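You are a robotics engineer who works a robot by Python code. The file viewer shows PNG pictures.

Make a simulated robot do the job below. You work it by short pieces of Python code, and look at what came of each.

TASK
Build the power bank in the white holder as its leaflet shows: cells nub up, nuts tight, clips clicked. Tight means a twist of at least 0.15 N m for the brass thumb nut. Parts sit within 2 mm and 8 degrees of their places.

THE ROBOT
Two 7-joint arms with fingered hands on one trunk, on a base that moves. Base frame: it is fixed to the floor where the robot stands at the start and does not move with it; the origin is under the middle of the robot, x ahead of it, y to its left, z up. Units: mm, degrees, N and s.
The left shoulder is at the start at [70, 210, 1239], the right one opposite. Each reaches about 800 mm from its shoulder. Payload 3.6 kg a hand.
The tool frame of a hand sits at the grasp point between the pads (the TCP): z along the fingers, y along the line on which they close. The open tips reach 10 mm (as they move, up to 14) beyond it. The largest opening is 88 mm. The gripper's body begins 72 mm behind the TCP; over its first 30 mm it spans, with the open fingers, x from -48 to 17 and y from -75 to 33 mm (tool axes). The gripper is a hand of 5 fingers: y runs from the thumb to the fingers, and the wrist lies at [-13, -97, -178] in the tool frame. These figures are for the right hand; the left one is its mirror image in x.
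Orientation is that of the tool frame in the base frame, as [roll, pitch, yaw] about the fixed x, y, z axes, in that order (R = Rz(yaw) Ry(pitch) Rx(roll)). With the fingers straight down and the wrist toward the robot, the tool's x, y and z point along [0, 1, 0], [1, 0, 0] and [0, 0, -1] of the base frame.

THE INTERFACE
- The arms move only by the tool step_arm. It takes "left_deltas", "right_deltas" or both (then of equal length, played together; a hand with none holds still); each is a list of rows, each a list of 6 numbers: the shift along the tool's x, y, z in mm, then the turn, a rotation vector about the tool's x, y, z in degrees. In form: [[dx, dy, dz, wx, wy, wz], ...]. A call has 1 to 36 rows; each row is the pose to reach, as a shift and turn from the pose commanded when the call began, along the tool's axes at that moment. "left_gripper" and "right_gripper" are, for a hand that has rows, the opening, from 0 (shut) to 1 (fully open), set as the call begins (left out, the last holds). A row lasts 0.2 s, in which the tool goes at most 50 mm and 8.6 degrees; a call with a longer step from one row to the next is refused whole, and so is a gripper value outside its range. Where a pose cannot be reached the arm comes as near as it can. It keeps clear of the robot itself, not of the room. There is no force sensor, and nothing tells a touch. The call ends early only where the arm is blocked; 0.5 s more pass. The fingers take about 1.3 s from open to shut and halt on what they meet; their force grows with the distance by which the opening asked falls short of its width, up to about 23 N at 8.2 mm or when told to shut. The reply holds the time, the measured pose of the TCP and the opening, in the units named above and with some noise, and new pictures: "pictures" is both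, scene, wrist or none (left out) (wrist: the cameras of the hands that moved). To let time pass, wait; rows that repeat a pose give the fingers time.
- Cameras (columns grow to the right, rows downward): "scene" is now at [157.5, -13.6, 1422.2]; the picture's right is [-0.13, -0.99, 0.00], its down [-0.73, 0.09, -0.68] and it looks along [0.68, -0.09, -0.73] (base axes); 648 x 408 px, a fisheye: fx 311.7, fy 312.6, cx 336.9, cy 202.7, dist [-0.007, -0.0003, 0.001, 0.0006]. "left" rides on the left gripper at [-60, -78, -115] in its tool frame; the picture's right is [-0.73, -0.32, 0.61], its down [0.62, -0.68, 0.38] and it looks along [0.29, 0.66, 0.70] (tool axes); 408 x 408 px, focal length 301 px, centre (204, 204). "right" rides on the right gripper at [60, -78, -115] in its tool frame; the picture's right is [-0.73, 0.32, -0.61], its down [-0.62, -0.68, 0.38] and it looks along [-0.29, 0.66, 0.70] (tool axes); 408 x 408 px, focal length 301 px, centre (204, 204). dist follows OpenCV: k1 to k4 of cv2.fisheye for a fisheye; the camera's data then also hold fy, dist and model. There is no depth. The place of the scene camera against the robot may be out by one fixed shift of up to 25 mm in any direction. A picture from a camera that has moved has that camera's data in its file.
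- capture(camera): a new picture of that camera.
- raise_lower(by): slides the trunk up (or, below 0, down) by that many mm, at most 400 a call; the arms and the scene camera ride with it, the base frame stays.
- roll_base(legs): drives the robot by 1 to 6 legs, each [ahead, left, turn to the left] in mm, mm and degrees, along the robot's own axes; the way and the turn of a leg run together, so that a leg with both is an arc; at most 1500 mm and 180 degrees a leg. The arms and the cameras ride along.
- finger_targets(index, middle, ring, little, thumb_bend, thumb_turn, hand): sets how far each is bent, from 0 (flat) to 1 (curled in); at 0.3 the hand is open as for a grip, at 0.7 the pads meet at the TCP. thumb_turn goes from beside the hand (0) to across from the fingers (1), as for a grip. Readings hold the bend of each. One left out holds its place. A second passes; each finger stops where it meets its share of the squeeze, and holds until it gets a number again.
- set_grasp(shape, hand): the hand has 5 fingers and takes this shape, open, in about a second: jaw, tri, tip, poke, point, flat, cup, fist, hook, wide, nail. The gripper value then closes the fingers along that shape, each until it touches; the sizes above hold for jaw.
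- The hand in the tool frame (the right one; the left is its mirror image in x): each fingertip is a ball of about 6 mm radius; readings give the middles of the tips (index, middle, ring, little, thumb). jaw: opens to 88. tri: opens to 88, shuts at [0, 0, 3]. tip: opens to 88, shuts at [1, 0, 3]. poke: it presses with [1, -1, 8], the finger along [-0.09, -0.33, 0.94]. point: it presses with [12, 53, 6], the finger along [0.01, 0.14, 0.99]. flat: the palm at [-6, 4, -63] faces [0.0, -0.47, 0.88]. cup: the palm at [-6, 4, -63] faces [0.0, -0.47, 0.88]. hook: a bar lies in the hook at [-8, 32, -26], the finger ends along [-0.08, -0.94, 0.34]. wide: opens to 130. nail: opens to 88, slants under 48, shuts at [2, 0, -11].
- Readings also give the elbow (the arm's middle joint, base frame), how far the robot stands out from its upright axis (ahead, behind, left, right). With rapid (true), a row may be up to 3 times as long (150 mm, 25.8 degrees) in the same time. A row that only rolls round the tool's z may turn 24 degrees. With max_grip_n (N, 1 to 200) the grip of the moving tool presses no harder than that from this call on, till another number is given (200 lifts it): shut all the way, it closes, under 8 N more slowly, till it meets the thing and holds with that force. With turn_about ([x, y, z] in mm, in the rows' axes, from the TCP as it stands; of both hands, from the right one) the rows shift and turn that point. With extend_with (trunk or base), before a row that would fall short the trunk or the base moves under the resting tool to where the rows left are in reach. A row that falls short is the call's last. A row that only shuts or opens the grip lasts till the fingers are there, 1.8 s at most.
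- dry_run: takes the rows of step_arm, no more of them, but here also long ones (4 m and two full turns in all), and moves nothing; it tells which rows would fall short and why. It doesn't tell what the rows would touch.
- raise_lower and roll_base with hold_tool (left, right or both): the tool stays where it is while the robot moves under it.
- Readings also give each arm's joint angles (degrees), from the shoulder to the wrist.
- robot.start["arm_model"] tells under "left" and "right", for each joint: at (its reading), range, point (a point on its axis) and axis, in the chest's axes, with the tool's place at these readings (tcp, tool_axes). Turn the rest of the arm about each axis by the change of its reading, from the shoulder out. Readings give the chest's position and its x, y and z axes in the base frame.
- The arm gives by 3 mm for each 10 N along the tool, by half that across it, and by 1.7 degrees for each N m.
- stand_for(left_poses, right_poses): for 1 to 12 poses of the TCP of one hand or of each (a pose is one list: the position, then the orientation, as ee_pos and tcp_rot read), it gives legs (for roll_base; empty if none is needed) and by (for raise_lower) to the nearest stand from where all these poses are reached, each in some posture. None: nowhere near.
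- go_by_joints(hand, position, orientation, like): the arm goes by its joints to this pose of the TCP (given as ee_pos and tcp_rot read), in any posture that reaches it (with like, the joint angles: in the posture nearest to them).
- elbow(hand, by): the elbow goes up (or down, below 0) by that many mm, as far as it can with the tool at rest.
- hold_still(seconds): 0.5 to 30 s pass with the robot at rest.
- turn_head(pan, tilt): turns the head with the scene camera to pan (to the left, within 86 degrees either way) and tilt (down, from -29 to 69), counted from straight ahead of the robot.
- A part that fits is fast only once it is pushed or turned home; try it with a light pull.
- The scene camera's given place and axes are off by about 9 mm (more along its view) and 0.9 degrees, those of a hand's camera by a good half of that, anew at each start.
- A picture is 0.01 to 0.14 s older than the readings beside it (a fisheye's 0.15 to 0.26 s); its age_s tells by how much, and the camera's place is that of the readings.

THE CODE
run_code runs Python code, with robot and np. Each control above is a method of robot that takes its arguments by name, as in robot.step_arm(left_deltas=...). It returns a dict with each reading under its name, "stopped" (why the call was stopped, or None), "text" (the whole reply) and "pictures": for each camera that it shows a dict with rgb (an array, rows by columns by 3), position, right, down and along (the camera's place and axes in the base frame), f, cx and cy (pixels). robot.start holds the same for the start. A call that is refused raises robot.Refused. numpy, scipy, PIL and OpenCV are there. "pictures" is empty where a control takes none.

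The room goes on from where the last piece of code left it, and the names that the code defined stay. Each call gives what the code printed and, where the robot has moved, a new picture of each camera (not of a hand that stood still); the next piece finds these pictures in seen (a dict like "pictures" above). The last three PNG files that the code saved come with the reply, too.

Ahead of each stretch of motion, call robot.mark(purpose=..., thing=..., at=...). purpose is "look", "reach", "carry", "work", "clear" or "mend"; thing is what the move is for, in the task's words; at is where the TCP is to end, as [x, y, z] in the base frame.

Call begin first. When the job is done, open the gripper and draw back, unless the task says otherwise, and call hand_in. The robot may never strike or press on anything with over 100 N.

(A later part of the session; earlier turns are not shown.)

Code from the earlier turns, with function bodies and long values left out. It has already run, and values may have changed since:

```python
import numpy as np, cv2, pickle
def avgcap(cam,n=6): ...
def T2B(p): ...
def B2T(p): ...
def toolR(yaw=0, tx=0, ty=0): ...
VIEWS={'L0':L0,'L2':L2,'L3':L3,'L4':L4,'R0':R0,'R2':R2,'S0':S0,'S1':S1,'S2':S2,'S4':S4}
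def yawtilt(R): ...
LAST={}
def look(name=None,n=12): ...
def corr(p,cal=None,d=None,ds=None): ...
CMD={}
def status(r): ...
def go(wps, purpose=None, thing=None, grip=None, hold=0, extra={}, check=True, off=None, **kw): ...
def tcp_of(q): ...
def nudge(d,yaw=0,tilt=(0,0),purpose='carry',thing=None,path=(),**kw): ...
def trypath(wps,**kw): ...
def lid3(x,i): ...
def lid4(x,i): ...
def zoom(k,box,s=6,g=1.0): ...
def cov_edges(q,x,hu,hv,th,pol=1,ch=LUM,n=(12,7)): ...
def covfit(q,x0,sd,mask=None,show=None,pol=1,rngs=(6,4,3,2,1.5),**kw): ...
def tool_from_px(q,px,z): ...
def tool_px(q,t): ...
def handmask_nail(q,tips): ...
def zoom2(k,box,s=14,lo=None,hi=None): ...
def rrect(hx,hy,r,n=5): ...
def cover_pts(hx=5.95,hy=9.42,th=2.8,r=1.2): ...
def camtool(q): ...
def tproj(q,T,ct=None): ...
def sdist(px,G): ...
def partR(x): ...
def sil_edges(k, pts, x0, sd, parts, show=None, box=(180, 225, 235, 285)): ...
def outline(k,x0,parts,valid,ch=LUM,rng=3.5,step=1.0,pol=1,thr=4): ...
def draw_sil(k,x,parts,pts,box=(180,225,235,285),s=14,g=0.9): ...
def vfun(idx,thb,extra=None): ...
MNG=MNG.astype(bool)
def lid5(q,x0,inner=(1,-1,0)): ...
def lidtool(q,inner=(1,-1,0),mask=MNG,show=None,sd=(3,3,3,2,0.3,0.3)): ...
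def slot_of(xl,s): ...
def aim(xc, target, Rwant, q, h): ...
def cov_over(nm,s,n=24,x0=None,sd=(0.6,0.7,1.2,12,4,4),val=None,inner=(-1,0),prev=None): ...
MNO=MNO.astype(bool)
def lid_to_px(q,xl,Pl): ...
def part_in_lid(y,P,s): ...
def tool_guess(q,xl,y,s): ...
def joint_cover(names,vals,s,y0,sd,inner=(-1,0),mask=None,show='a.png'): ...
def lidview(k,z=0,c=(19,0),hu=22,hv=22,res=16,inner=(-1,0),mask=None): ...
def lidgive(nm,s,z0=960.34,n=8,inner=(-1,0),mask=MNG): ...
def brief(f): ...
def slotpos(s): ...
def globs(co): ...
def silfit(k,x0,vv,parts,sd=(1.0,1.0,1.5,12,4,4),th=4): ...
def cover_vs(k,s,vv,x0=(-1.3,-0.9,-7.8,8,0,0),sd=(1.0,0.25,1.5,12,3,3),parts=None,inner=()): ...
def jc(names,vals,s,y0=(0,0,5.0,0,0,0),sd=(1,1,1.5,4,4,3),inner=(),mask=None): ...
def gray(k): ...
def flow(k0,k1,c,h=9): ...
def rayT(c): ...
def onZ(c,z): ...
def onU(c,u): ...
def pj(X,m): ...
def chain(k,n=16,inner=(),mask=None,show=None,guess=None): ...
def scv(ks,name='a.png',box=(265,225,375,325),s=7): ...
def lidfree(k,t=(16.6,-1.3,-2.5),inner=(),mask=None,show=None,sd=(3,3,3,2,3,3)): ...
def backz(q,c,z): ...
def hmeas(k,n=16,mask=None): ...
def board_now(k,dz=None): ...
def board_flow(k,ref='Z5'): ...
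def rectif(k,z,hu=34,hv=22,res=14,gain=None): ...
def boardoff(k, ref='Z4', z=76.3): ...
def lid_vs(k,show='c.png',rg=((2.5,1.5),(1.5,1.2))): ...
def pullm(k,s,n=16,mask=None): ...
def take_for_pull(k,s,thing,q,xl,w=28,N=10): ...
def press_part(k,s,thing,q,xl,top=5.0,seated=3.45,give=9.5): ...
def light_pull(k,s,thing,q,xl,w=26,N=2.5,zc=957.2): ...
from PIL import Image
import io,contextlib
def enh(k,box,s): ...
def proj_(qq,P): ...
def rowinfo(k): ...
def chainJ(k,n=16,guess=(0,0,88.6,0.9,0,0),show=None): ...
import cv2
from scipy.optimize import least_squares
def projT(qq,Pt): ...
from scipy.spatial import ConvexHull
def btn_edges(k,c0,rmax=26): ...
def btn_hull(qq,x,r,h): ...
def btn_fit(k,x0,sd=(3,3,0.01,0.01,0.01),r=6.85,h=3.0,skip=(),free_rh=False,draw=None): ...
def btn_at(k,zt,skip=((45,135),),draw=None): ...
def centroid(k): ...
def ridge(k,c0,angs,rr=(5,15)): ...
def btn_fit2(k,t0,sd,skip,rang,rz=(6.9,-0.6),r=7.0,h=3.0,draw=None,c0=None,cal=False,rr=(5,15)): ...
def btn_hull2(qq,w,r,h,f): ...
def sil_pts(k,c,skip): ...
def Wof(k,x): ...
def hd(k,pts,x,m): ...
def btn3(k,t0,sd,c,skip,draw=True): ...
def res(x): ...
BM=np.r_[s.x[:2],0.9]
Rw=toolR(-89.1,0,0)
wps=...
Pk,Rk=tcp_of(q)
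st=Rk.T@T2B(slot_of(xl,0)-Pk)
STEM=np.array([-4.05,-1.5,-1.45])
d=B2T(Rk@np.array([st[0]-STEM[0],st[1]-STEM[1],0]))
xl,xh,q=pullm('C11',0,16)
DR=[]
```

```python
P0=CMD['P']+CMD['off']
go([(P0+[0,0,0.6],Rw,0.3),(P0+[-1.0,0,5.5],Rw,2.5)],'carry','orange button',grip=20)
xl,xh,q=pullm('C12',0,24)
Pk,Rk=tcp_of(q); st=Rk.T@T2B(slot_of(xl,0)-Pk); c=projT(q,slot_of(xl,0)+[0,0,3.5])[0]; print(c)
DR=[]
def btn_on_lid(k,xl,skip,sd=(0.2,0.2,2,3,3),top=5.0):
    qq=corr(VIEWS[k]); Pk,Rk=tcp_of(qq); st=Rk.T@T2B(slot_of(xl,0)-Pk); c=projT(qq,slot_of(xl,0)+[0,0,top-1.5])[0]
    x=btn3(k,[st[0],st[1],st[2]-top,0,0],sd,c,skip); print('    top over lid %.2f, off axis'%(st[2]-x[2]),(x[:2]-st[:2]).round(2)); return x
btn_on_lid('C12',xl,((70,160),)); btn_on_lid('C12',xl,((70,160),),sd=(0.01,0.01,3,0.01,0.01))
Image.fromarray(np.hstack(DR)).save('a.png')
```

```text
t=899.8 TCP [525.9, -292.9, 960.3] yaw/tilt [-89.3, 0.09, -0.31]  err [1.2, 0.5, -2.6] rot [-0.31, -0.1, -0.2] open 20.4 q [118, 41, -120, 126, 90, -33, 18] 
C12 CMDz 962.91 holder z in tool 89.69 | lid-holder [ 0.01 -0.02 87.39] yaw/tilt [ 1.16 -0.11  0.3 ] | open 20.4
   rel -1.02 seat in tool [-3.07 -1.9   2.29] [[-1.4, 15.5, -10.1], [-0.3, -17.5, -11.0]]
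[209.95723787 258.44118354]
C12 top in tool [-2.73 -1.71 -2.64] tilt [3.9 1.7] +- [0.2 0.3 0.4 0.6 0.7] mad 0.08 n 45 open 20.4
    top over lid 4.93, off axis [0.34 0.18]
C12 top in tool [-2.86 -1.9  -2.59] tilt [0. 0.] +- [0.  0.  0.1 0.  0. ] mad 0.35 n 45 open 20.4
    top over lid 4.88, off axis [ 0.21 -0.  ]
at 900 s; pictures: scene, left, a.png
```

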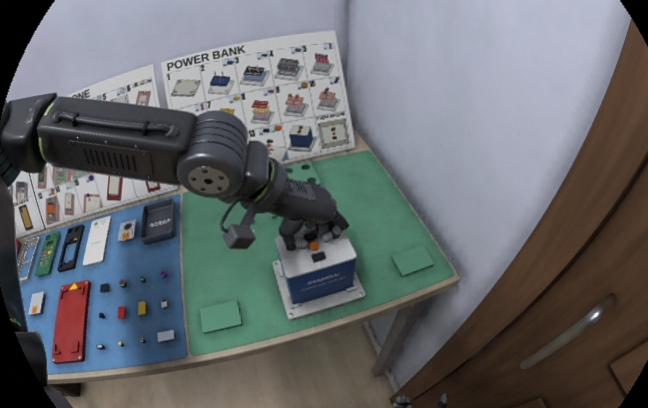

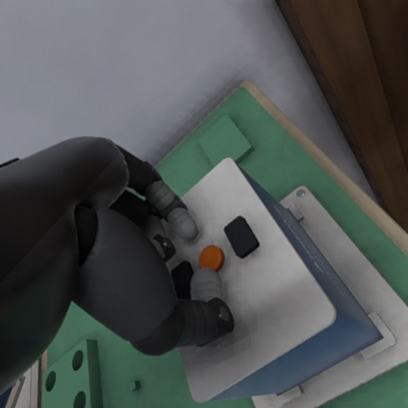

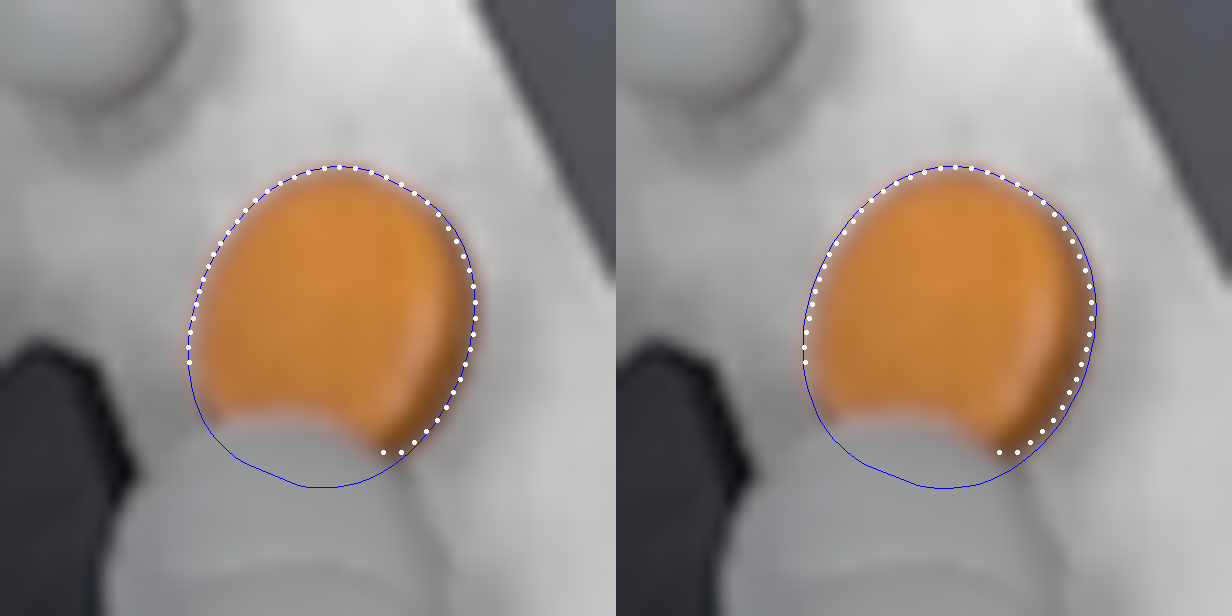

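```python
print(VIEWS['Z11']['tips'].tolist(),VIEWS['Z12']['tips'].tolist(),yawtilt(tcp_of(corr(VIEWS['Z12']))[1]))
nudge((-1.8,0.3,19),purpose='reach',thing='orange button',v=8)
r=robot.set_grasp(shape='poke',hand='left'); LAST['r']=r; status(r)
look('C13',16); print(VIEWS['C13']['tips'].tolist())
Image.fromarray(np.clip(VIEWS['C13']['rgb'],0,255).astype(np.uint8)).resize((1020,1020),Image.LANCZOS).save('a.png')
```

```text
[[-1.0, 2.6, 2.4], [6.6, -2.7, -36.8], [20.7, -6.2, -41.0], [31.5, -7.7, -46.2], [-9.9, 2.2, -32.1]] [[-2.2, -0.9, 1.9], [6.3, -2.8, -38.1], [20.8, -5.8, -45.7], [31.1, -7.4, -52.2], [-5.2, -2.7, -34.8]] [-89.28239412   0.4049291   -0.76949076]
t=901.2 TCP [524.8, -294.3, 978.8] yaw/tilt [-89.39, 0.14, -0.28]  err [1.9, -1.1, -3.1] rot [-0.27, -0.14, -0.29] open 20.4 q [120, 42, -118, 126, 94, -36, 16] 
t=902.8 TCP [524.7, -294.0, 979.0] yaw/tilt [-89.38, 0.13, -0.29]  err [1.8, -0.8, -2.9] rot [-0.29, -0.14, -0.28] open 0.0 q [120, 42, -118, 126, 94, -36, 16] 
[[-0.7, 4.4, 4.4], [6.6, -3.2, -36.9], [21.7, -4.4, -42.5], [32.0, -6.6, -47.0], [-10.9, 1.5, -32.3]]
at 903 s; pictures: scene, left, a.png
```

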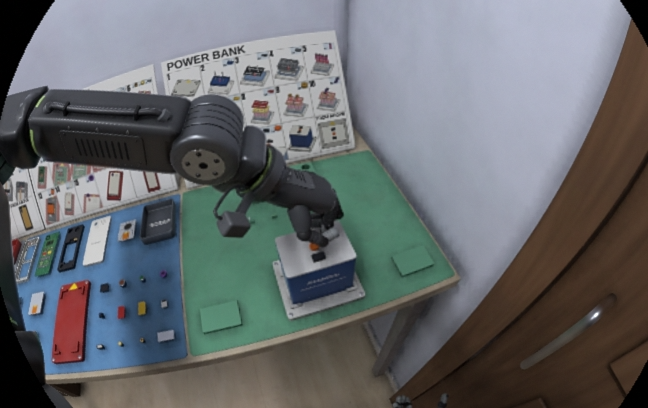

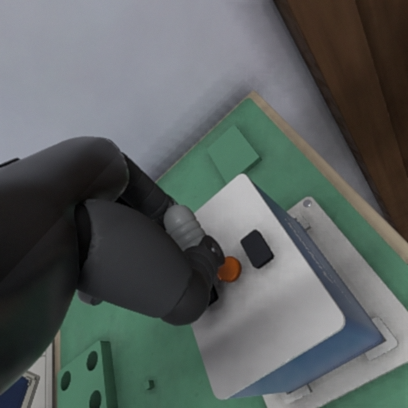

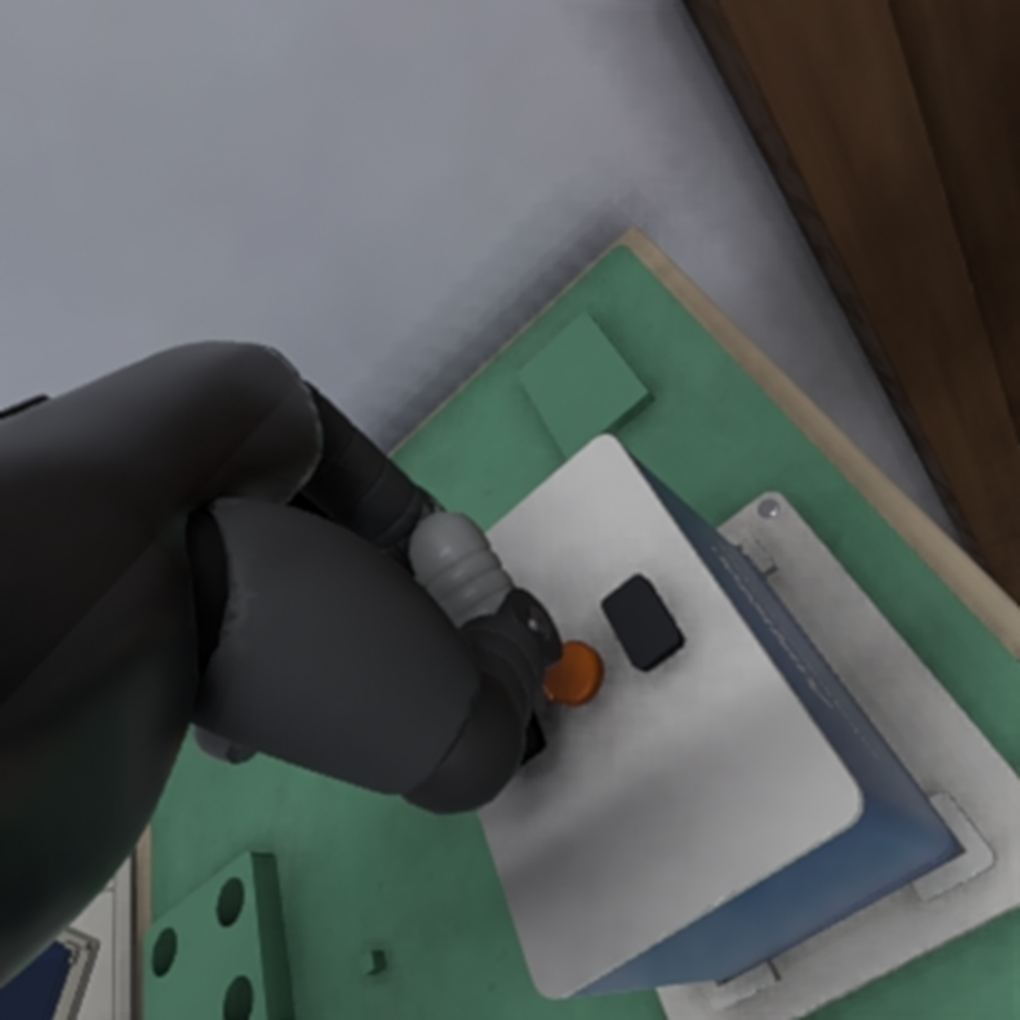

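```python
mp=np.zeros((408,408),np.uint8)
cv2.fillPoly(mp,[np.array([(0,130),(120,130),(185,195),(230,235),(232,300),(205,332),(150,335),(70,310),(0,408)])],1)
MPK=(mp>0)|MNO|MNG
xl,xh,q=pullm('C13',0,0,mask=MPK); Pk,Rk=tcp_of(q); st=Rk.T@T2B(slot_of(xl,0)-Pk)
tipc=np.array([-1.4,1.8,8.6])
d=B2T(Rk@np.array([st[0]+0.2-tipc[0],st[1]-tipc[1],0])); d[2]=-(st[2]-4.9-tipc[2]-2.5); print(d)
nudge(d,purpose='reach',thing='orange button',v=2.0)
xl,xh,q=pullm('C14',0,16,mask=MPK); print(VIEWS['C14']['tips'][0])
sc=avgcap('scene',24)[0]; VIEWS['S_C14']=sc
Image.fromarray(np.clip(sc['rgb'][222:266,290:340]*1.3,0,255).astype(np.uint8)).resize((1000,880),Image.BICUBIC).save('a.png')
```

```text
C13 CMDz 981.91 holder z in tool 108.54 | lid-holder [-0.07 -0.08 87.43] yaw/tilt [ 1.1  -0.02  0.29] | open 0.0
   rel -1.17 seat in tool [-1.46 -1.33 21.11] [[-0.7, 4.4, 4.4], [-10.9, 1.5, -32.3]]
[ 0.10629347  3.13443693 -5.11051993]
t=904.0 TCP [525.2, -288.5, 974.2] yaw/tilt [-89.36, 0.1, -0.34]  err [2.2, 1.5, -2.6] rot [-0.34, -0.11, -0.26] open 0.0 q [119, 42, -118, 126, 93, -35, 16] 
C14 CMDz 976.80 holder z in tool 103.42 | lid-holder [-0.08 -0.06 87.45] yaw/tilt [ 1.07 -0.12  0.2 ] | open 0.0
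   rel -1.18 seat in tool [-1.72  1.95 15.97] [[-1.6, 0.0, 2.5], [-4.2, -3.1, -34.3]]
[-1.6  0.   2.5]
at 904 s; pictures: scene, left, a.png
```

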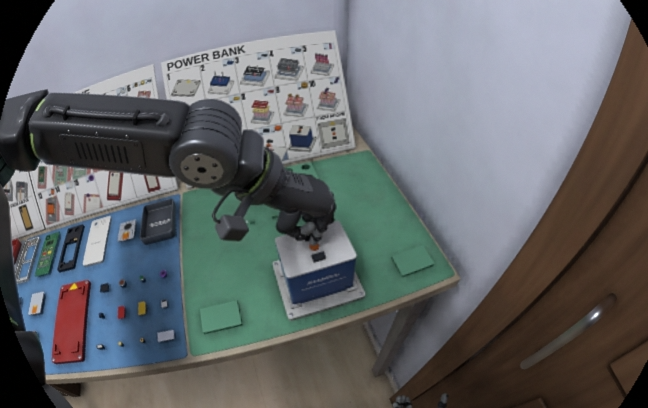

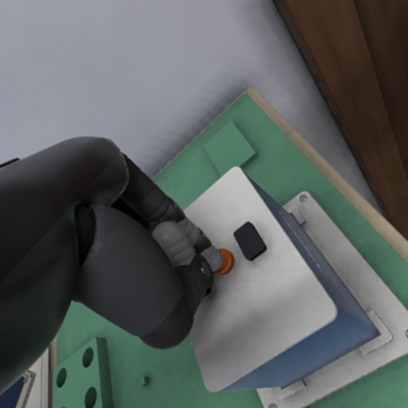

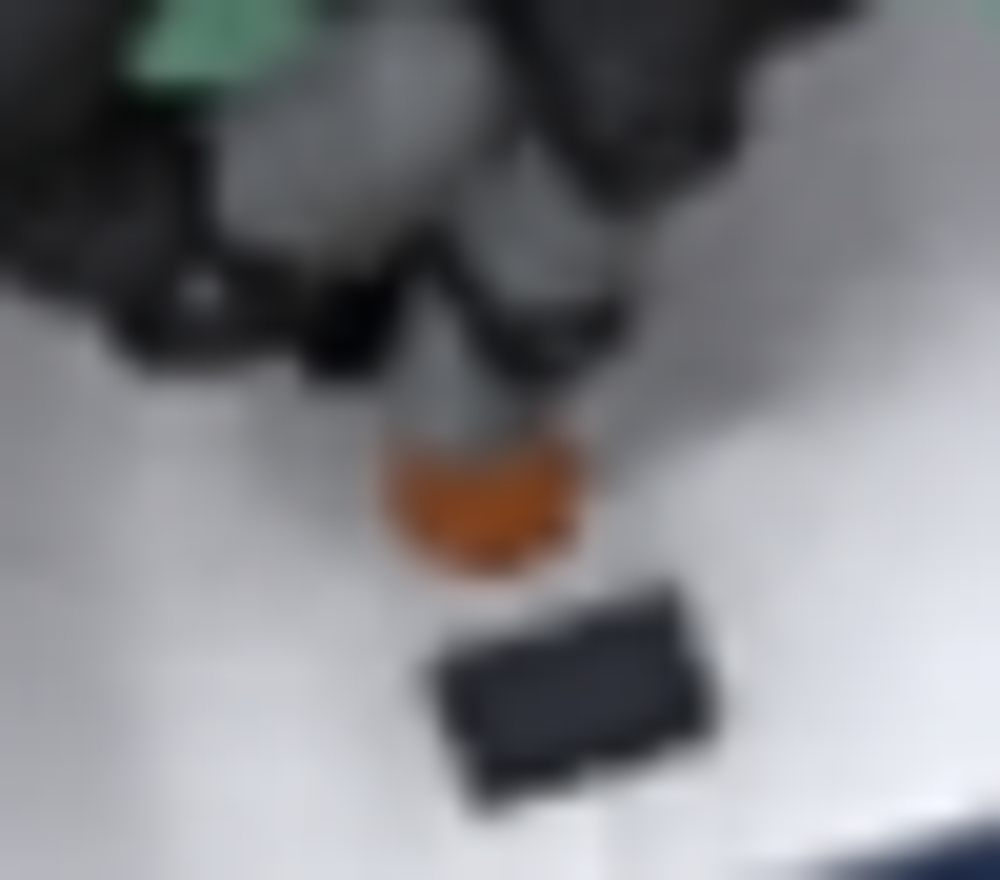

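```python
from PIL import ImageDraw
k='C14'; qq=corr(VIEWS[k]); Pk,Rk=tcp_of(qq); b=(190,230,245,285); S=16
im=Image.fromarray(np.array(zoom(k,b,S,0.7))); D_=ImageDraw.Draw(im); f=lambda a:((a[0]-b[0]+0.5)*S,(a[1]-b[1]+0.5)*S)
for t,col in (((-1.6,0,2.5),(0,0,255)),((-1.6,1.0,2.0),(255,0,255))):
    U=np.random.RandomState(0).randn(3000,3); U/=np.linalg.norm(U,axis=1)[:,None]
    p=projT(qq,Pk+B2T(Rk@np.array(t))+6*U); H=ConvexHull(p); D_.polygon([f(a_) for a_ in p[H.vertices]],outline=col)
p,H=btn_hull2(qq,np.r_[slot_of(xl,0)+[0.2,0,4.9],0,0],*BM); D_.polygon([f(a_) for a_ in p[H.vertices]],outline=(0,160,0))
im.save('a.png')
```

```text
at 904 s; pictures: a.png
```

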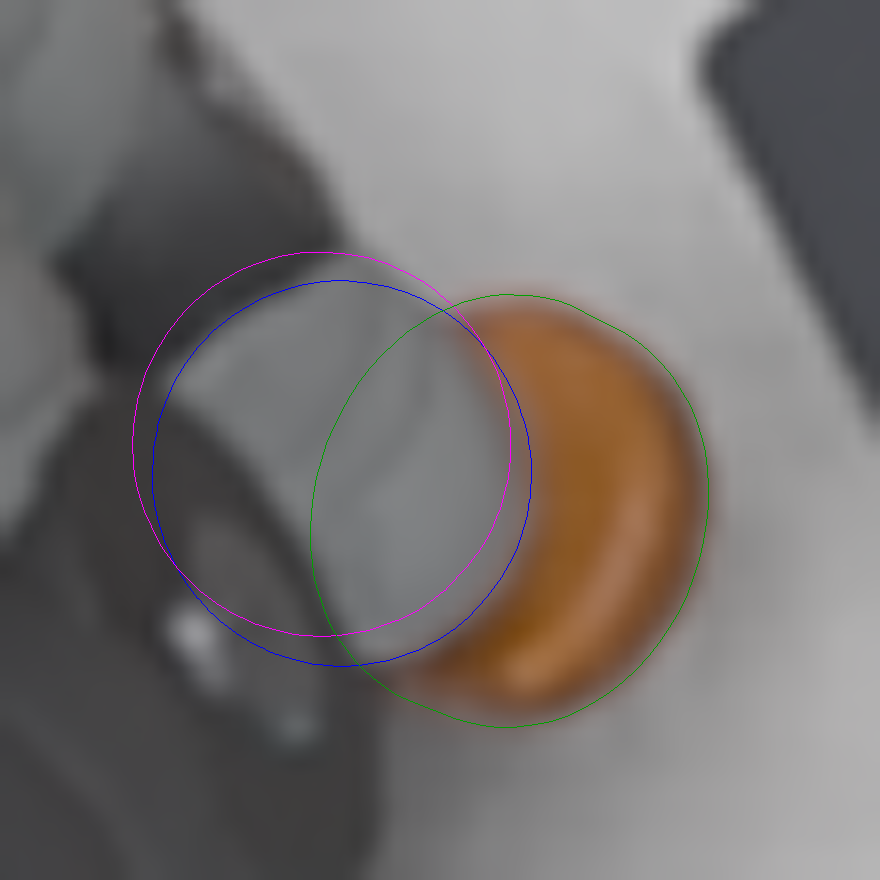

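```python
P0=CMD['P']+CMD['off']
go([(P0+[0.1,-2.3,-1.2],Rw,1.5),(P0+[0.1,-2.3,-3.7],Rw,1.3),(P0+[0.1,-2.3,-8.8],Rw,1.0)],'work','orange button',hold=1)
xl,xh,q=pullm('C15',0,24,mask=MPK); print(VIEWS['C15']['tips'][0],'yaw-holder %.2f'%(xl[3]-xh[3]))
DR=[]; btn_on_lid('C15',xl,((100,290),),sd=(0.15,0.15,2,0.5,0.5))
Image.fromarray(np.hstack(DR)).save('a.png')
```

```text
t=906.9 TCP [524.4, -291.8, 970.7] yaw/tilt [-89.39, 0.23, -0.61]  err [1.2, 0.5, 2.7] rot [-0.6, -0.24, -0.29] open 0.0 q [119, 42, -118, 126, 92, -35, 17] 
C15 CMDz 968.00 holder z in tool 100.62 | lid-holder [-0.12 -0.08 87.47] yaw/tilt [ 1.1  -0.06 -0.03] | open 0.0
   rel 4.82 seat in tool [-1.43 -0.82 13.16] [[-2.3, -0.6, 1.4], [-4.2, -3.1, -34.3]]
[-2.3 -0.6  1.4] yaw-holder 0.70
Traceback (most recent call last):
  File "code448", line 8, in btn_on_lid
    x=btn3(k,[st[0],st[1],st[2]-top,0,0],sd,c,skip); print('    top over lid %.2f, off axis'%(st[2]-x[2]),(x[:2]-st[:2]).round(2)); return x
  File "code443", line 20, in btn3
    s=least_squares(lambda x:np.r_[hd(k,pts,x,BM)/0.15,(x-t0)/sd],t0,loss='soft_l1'); x=s.x; sg=np.sqrt(np.diag(np.linalg.inv(s.jac.T@s.jac)))
  File "code443", line 20, in <lambda>
    s=least_squares(lambda x:np.r_[hd(k,pts,x,BM)/0.15,(x-t0)/sd],t0,loss='soft_l1'); x=s.x; sg=np.sqrt(np.diag(np.linalg.inv(s.jac.T@s.jac)))
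                                   ~~^^^^^^^^^^^^
  File "code443", line 13, in hd
    p,H=btn_hull2(corr(VIEWS[k]),Wof(k,x),*m); return (pts@H.equations[:,:2].T+H.equations[:,2]).max(1)
                                                       ~~~^~~~~~~~~~~~~~~~~~~~
ValueError: matmul: Input operand 1 has a mismatch in its core dimension 0, with gufunc signature (n?,k),(k,m?)->(n?,m?) (size 2 is different from 0)
at 907 s; pictures: scene
```

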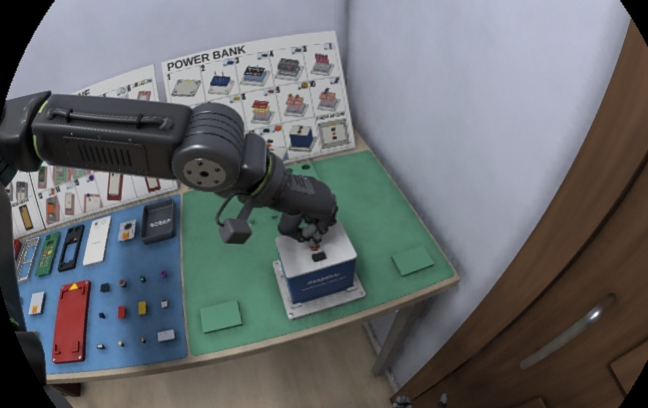

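```python
def overlay(k,xl,tops,b=(186,226,241,281),S=13):
    qq=corr(VIEWS[k]); Pk,Rk=tcp_of(qq)
    im=Image.fromarray(np.array(zoom(k,b,S,0.7))); D_=ImageDraw.Draw(im); f=lambda a:((a[0]-b[0]+0.5)*S,(a[1]-b[1]+0.5)*S)
    for t,col in zip(tops,((0,160,0),(0,0,255),(255,0,255))):
        p,H=btn_hull2(qq,np.r_[slot_of(xl,0)+[0,0,t],0,0],*BM); D_.polygon([f(a_) for a_ in p[H.vertices]],outline=col)
    return np.array(im)
with contextlib.redirect_stdout(io.StringIO()): xl14,_,_=chain('C14',0,mask=MPK)
Image.fromarray(np.hstack([overlay('C14',xl14,(4.9,3.4)),overlay('C15',xl,(4.9,3.4))])).save('a.png')
sc=avgcap('scene',24)[0]; VIEWS['S_C15']=sc
Image.fromarray(np.hstack([np.array(Image.fromarray(np.clip(VIEWS[s_]['rgb'][228:266,298:332]*1.3,0,255).astype(np.uint8)).resize((680,760),Image.BICUBIC)) for s_ in ('S_C14','S_C15')])).save('b.png')
```

```text
at 907 s; pictures: a.png, b.png
```

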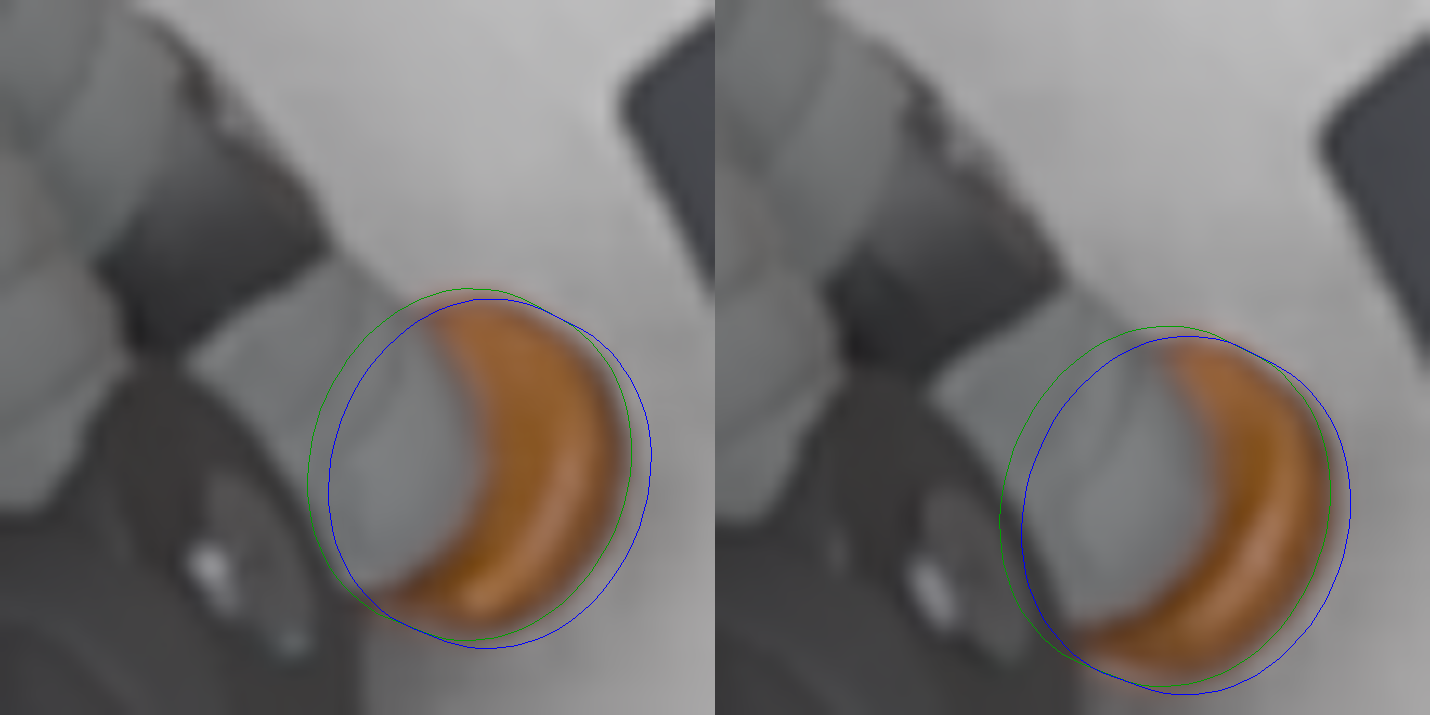

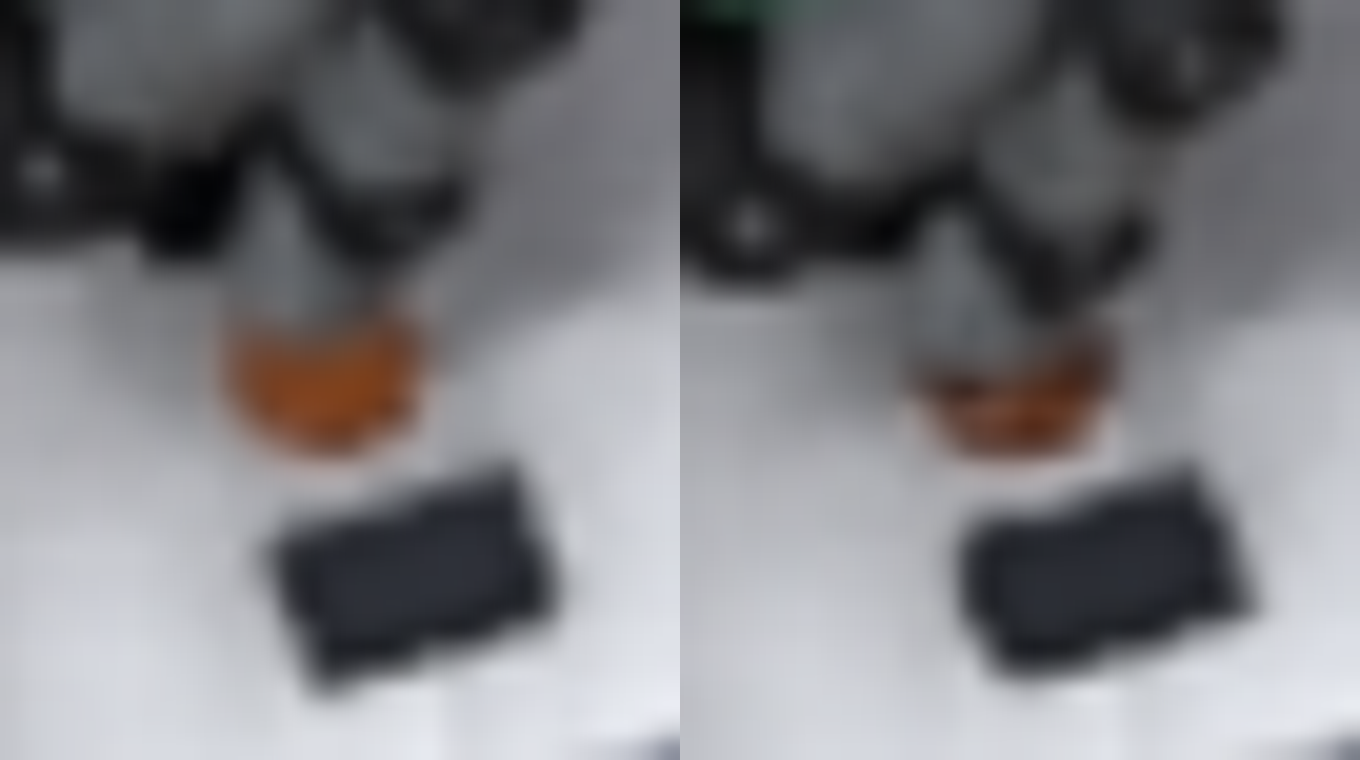

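```python
nudge((0,0,-1.5),purpose='work',thing='orange button',v=0.75,hold=1)
xl,xh,q=pullm('C16',0,24,mask=MPK); print(VIEWS['C16']['tips'][0],'yaw-holder %.2f'%(xl[3]-xh[3]))
for nm,c_,h_ in (('near cover',(248,241),16),('lid corner',(330,315),12),('button edge',(229,266),6)): print(nm,flow('C15','C16',c_,h_)[0].round(2))
Image.fromarray(overlay('C16',xl,(4.9,3.4))).save('a.png')
```

```text
t=907.8 TCP [524.3, -291.5, 970.3] yaw/tilt [-89.4, 0.23, -0.65]  err [1.1, 0.9, 3.8] rot [-0.65, -0.24, -0.3] open 0.0 q [119, 42, -118, 126, 92, -35, 17] 
C16 CMDz 966.50 holder z in tool 100.44 | lid-holder [-0.12 -0.09 87.53] yaw/tilt [1.   0.   0.27] | open 0.0
   rel 6.15 seat in tool [-1.37 -0.67 12.92] [[-2.3, -0.6, 1.4], [-4.2, -3.1, -34.3]]
[-2.3 -0.6  1.4] yaw-holder 0.56
near cover [-0.43 -0.33]
lid corner [-0.54 -0.38]
button edge [-0.3  -0.19]
at 908 s; pictures: scene, a.png
```

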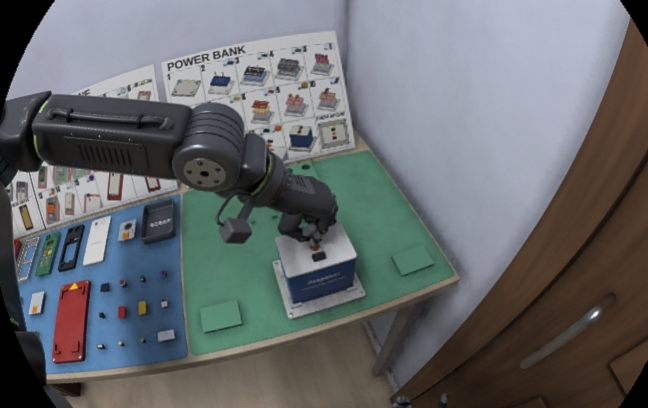

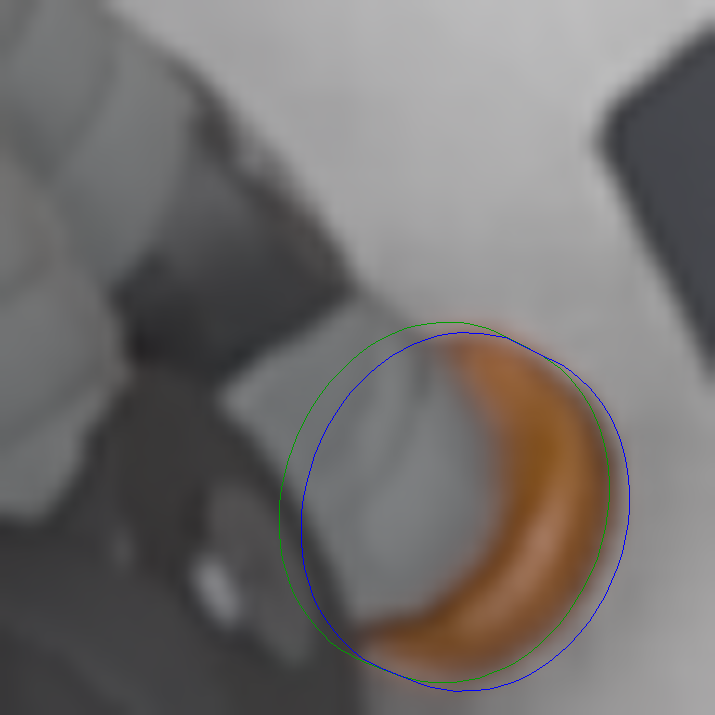

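```python
nudge((0,0,-2.0),purpose='work',thing='orange button',v=0.7,hold=1)
xl,xh,q=pullm('C17',0,24,mask=MPK); print(VIEWS['C17']['tips'][0],'yaw-holder %.2f'%(xl[3]-xh[3]))
for nm,c_,h_ in (('near cover',(248,241),16),('lid corner',(330,315),12),('button edge',(229,266),6)): print(nm,flow('C16','C17',c_,h_)[0].round(2))
Image.fromarray(overlay('C17',xl,(4.9,3.4))).save('a.png')
```

```text
t=909.5 TCP [523.4, -292.1, 970.5] yaw/tilt [-89.37, 0.19, -0.79]  err [0.3, 0.3, 6.0] rot [-0.79, -0.2, -0.26] open 0.0 q [119, 42, -118, 126, 91, -35, 17] 
C17 CMDz 964.50 holder z in tool 99.82 | lid-holder [ 0.03 -0.01 87.29] yaw/tilt [ 1.01 -0.1   0.33] | open 0.0
   rel 7.52 seat in tool [-1.26 -0.33 12.54] [[-2.3, -0.6, 1.4], [-4.2, -3.1, -34.3]]
[-2.3 -0.6  1.4] yaw-holder 0.57
near cover [-0.74 -0.64]
lid corner [-0.97 -0.84]
button edge [-0.92 -0.51]
at 909 s; pictures: scene, a.png
```

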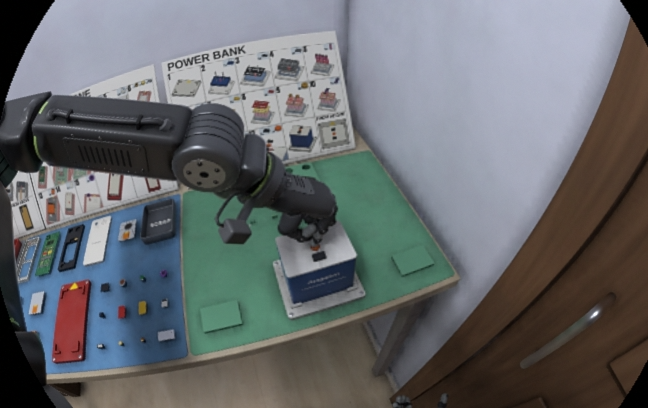

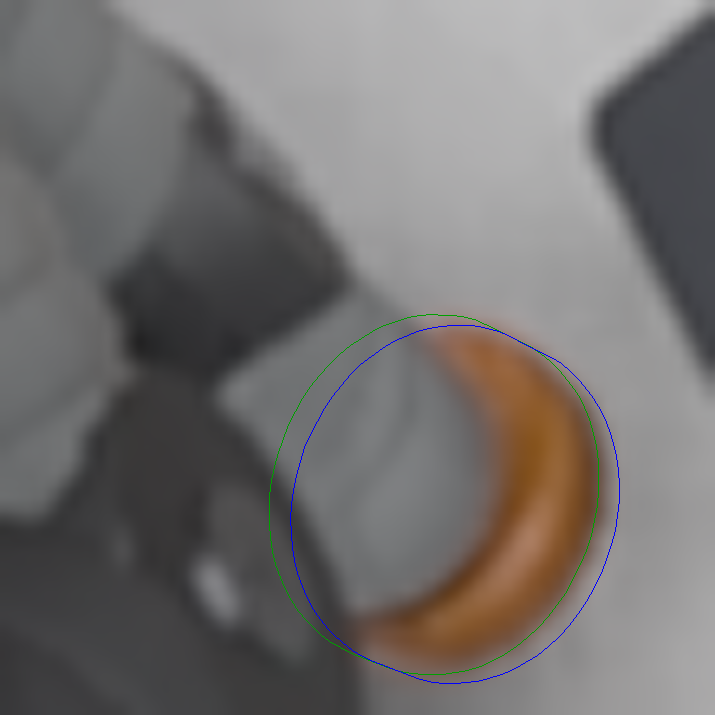

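```python
P0=CMD['P']+CMD['off']
go([(P0+[0,0,9],Rw,2.5),(P0+[0.8,-0.5,17.5],Rw,5)],'work','orange button')
r=robot.set_grasp(shape='nail',hand='left'); LAST['r']=r; status(r)
xl,xh,q=pullm('C18',0,32,mask=MPK); print(VIEWS['C18']['tips'].tolist(),'yaw-holder %.2f'%(xl[3]-xh[3]))
Image.fromarray(np.hstack([overlay('C18',xl,(4.9,3.4),b=(202,242,257,297))])).save('a.png')
sc=avgcap('scene',32)[0]; VIEWS['S_C18']=sc
```

```text
t=911.5 TCP [523.4, -292.7, 980.5] yaw/tilt [-89.41, 0.08, -0.3]  err [-0.5, 0.1, -1.5] rot [-0.3, -0.08, -0.31] open 0.0 q [120, 42, -118, 126, 94, -35, 16] 
t=912.4 TCP [523.5, -292.7, 980.4] yaw/tilt [-89.41, 0.08, -0.3]  err [-0.5, 0.1, -1.6] rot [-0.3, -0.09, -0.31] open 78.7 q [120, 42, -118, 126, 94, -35, 16] 
C18 CMDz 982.00 holder z in tool 108.70 | lid-holder [ 0.03 -0.08 87.41] yaw/tilt [ 1.09 -0.15  0.06] | open 78.7
   rel -1.09 seat in tool [-1.76 -1.14 21.3 ] [[0.3, 45.1, 3.5], [-1.1, -46.6, 2.3]]
[[0.3, 45.1, 3.5], [8.1, -3.1, -39.5], [21.3, -6.2, -46.3], [30.7, -6.8, -51.8], [-1.1, -46.6, 2.3]] yaw-holder 0.63
at 913 s; pictures: scene, left, a.png
```

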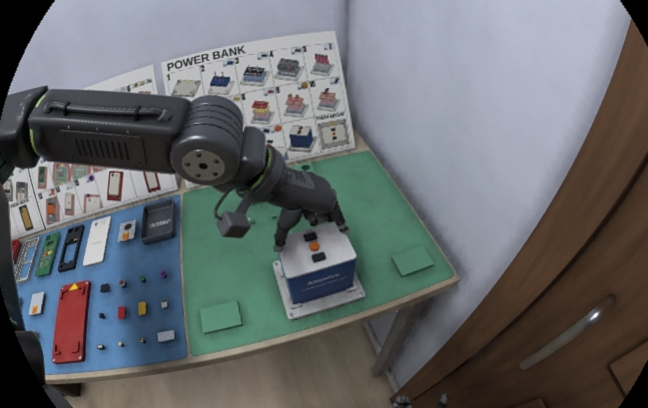

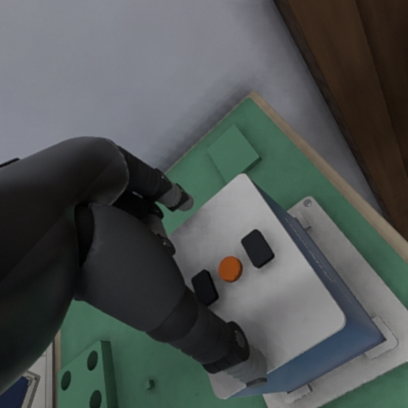

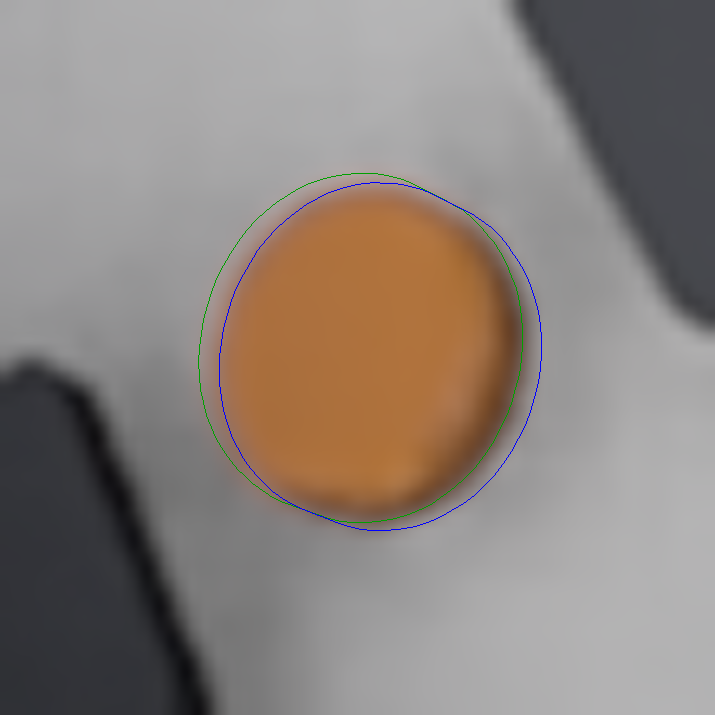

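```python
for nm,c_,h_ in (('near cover',(257,248),18),('cover top edge',(255,233),7),('button right/bottom',(235,274),7),('button top',(233,260),5)): print(nm,flow('C13','C18',c_,h_)[0].round(2))
P_=slot_of(xl,0)+[0,0,3]; print('flow per mm down',(projT(q,P_-[0,0,1])-projT(q,P_)).round(2))
def btn_h(k,xl,skip):
    qq=corr(VIEWS[k]); c=projT(qq,slot_of(xl,0)+[0,0,2.3])[0]; pts=sil_pts(k,c,skip); S_=slot_of(xl,0)
    def rs(x):
        p,H=btn_hull2(qq,np.r_[S_+[x[2],x[3],x[0]],0,0],x[4],x[1],0.6); return np.r_[(pts@H.equations[:,:2].T+H.equations[:,2]).max(1)/0.15,x[2]/0.1,x[3]/0.1,(x[4]-6.95)/0.05]
    s=least_squares(rs,[4,3.3,0,0,6.95],loss='soft_l1'); print(k,'top %.2f bottom %.2f'%(s.x[0],s.x[0]-s.x[1]),'off',s.x[2:4].round(2),'r %.2f'%s.x[4],'mad %.2f'%(np.median(abs(rs(s.x)))*0.15))
with contextlib.redirect_stdout(io.StringIO()): xl12,_,_=chain('C12',0)
btn_h('C12',xl12,((70,160),)); btn_h('C18',xl,())
Image.fromarray(np.hstack([np.array(zoom(k,(205,225,280,295),10,0.7)) for k in ('C13','C18')])).save('a.png')
```

```text
near cover [ 0.66 -0.61]
cover top edge [ 0.52 -0.49]
button right/bottom [ 1.16 -0.32]
button top [1.17 0.04]
flow per mm down [[1.   0.44]]
C12 top 4.66 bottom 1.23 off [0.1  0.05] r 6.92 mad 0.07
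C18 top 4.02 bottom 0.89 off [0.09 0.04] r 6.87 mad 0.12
at 913 s; pictures: a.png
```

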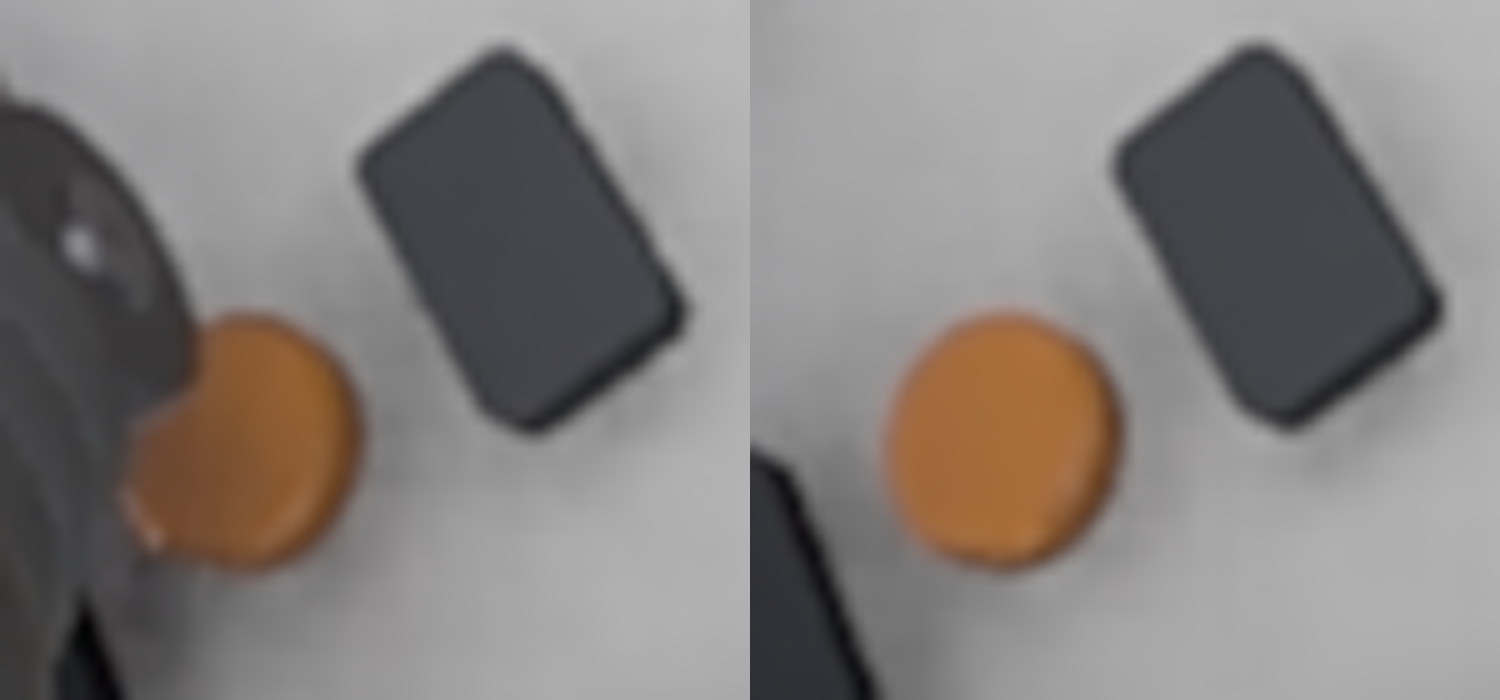

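```python
Pk,Rk=tcp_of(q); st=Rk.T@T2B(slot_of(xl,0)-Pk); d=B2T(Rk@np.array([st[0]+2.9,st[1]+1.4,0])); d[2]=0; print(d)
P0=CMD['P']+CMD['off']
go([(P0+d*0.6+[0,0,-7],Rw,1.8),(P0+d+[0,0,-19],Rw,5),(P0+d+[0,0,-25.3],Rw,3)],'work','orange button',grip=18,extra={'max_grip_n':10})
xl,xh,q=pullm('C19',0,24); print('yaw-holder %.2f'%(xl[3]-xh[3]))
btn_h('C19',xl,((40,135),))
Image.fromarray(overlay('C19',xl,(4.9,3.4),b=(178,226,233,281))).save('a.png')
```

```text
[ 1.14686212 -0.24888633  0.        ]
t=917.1 TCP [526.3, -293.8, 953.4] yaw/tilt [-89.36, 0.13, -0.31]  err [1.2, -0.8, -3.3] rot [-0.31, -0.13, -0.26] open 18.0 q [117, 41, -120, 126, 88, -33, 19] 
C19 CMDz 956.70 holder z in tool 83.96 | lid-holder [ 0.   -0.06 87.48] yaw/tilt [ 1.17 -0.19 -0.03] | open 18.0
   rel -0.54 seat in tool [-3.36 -1.6  -3.51] [[-1.7, 16.6, -10.6], [-1.1, -15.4, -10.7]]
yaw-holder 0.72
C19 top 3.89 bottom 0.40 off [0.1  0.04] r 6.90 mad 0.08
at 917 s; pictures: scene, left, a.png
```

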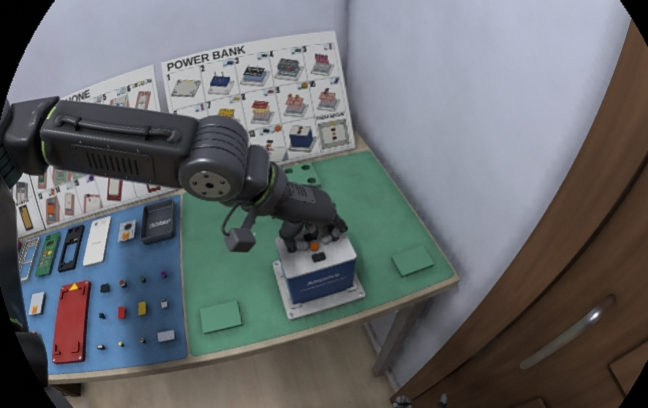

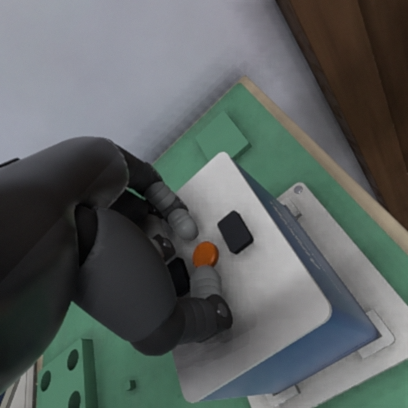

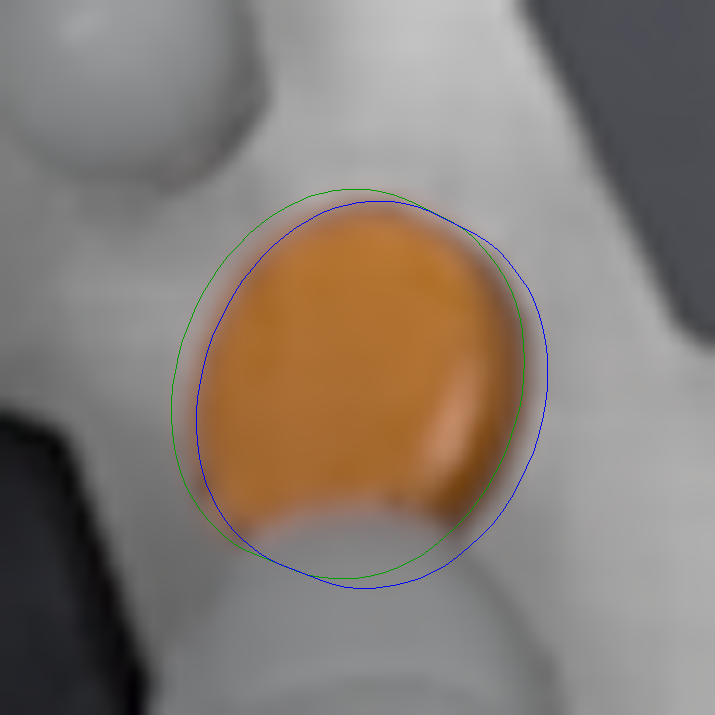

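```python
nudge((-0.8,0.1,0),purpose='work',thing='orange button',v=0.8,grip=0,hold=4,extra={'max_grip_n':6})
xl,xh,q=pullm('C20',0,24); print('yaw-holder %.2f'%(xl[3]-xh[3]))
nudge((0,0,2.6),purpose='work',thing='orange button',v=0.9,hold=2)
xl21,xh,q=pullm('C21',0,24); print('yaw-holder %.2f'%(xl21[3]-xh[3]))
btn_h('C20',xl,((40,170),(190,260))); btn_h('C21',xl21,((40,170),(190,260)))
Image.fromarray(np.hstack([overlay('C20',xl,(4.9,3.4),b=(178,222,233,277)),overlay('C21',xl21,(4.9,3.4),b=(178,222,233,277))])).save('a.png')
```

```text
t=918.9 TCP [525.9, -294.1, 953.4] yaw/tilt [-89.35, 0.09, -0.28]  err [1.6, -1.1, -3.3] rot [-0.28, -0.09, -0.25] open 9.1 q [117, 41, -120, 126, 88, -33, 19] 
C20 CMDz 956.70 holder z in tool 83.85 | lid-holder [-0.03 -0.04 87.39] yaw/tilt [ 1.15 -0.15  0.02] | open 9.1
   rel -0.64 seat in tool [-2.98 -1.79 -3.53] [[-3.1, 8.9, -11.0], [-2.4, -13.8, -12.0]]
yaw-holder 0.66
t=920.4 TCP [525.5, -293.6, 956.2] yaw/tilt [-89.46, 0.08, -0.41]  err [1.2, -0.7, -3.1] rot [-0.41, -0.08, -0.36] open 7.7 q [117, 41, -120, 126, 89, -33, 18] 
C21 CMDz 959.30 holder z in tool 84.96 | lid-holder [-0.03  0.18 87.41] yaw/tilt [ 1.03 -0.26  0.13] | open 7.7
   rel -2.13 seat in tool [-3.14 -1.89 -2.45] [[-3.0, 9.1, -10.1], [-2.4, -13.8, -12.0]]
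yaw-holder 0.65
C20 top 3.85 bottom 0.45 off [0.1  0.06] r 6.95 mad 0.10
C21 top 4.01 bottom 0.43 off [0.1  0.06] r 6.95 mad 0.15
at 920 s; pictures: scene, left, a.png
```

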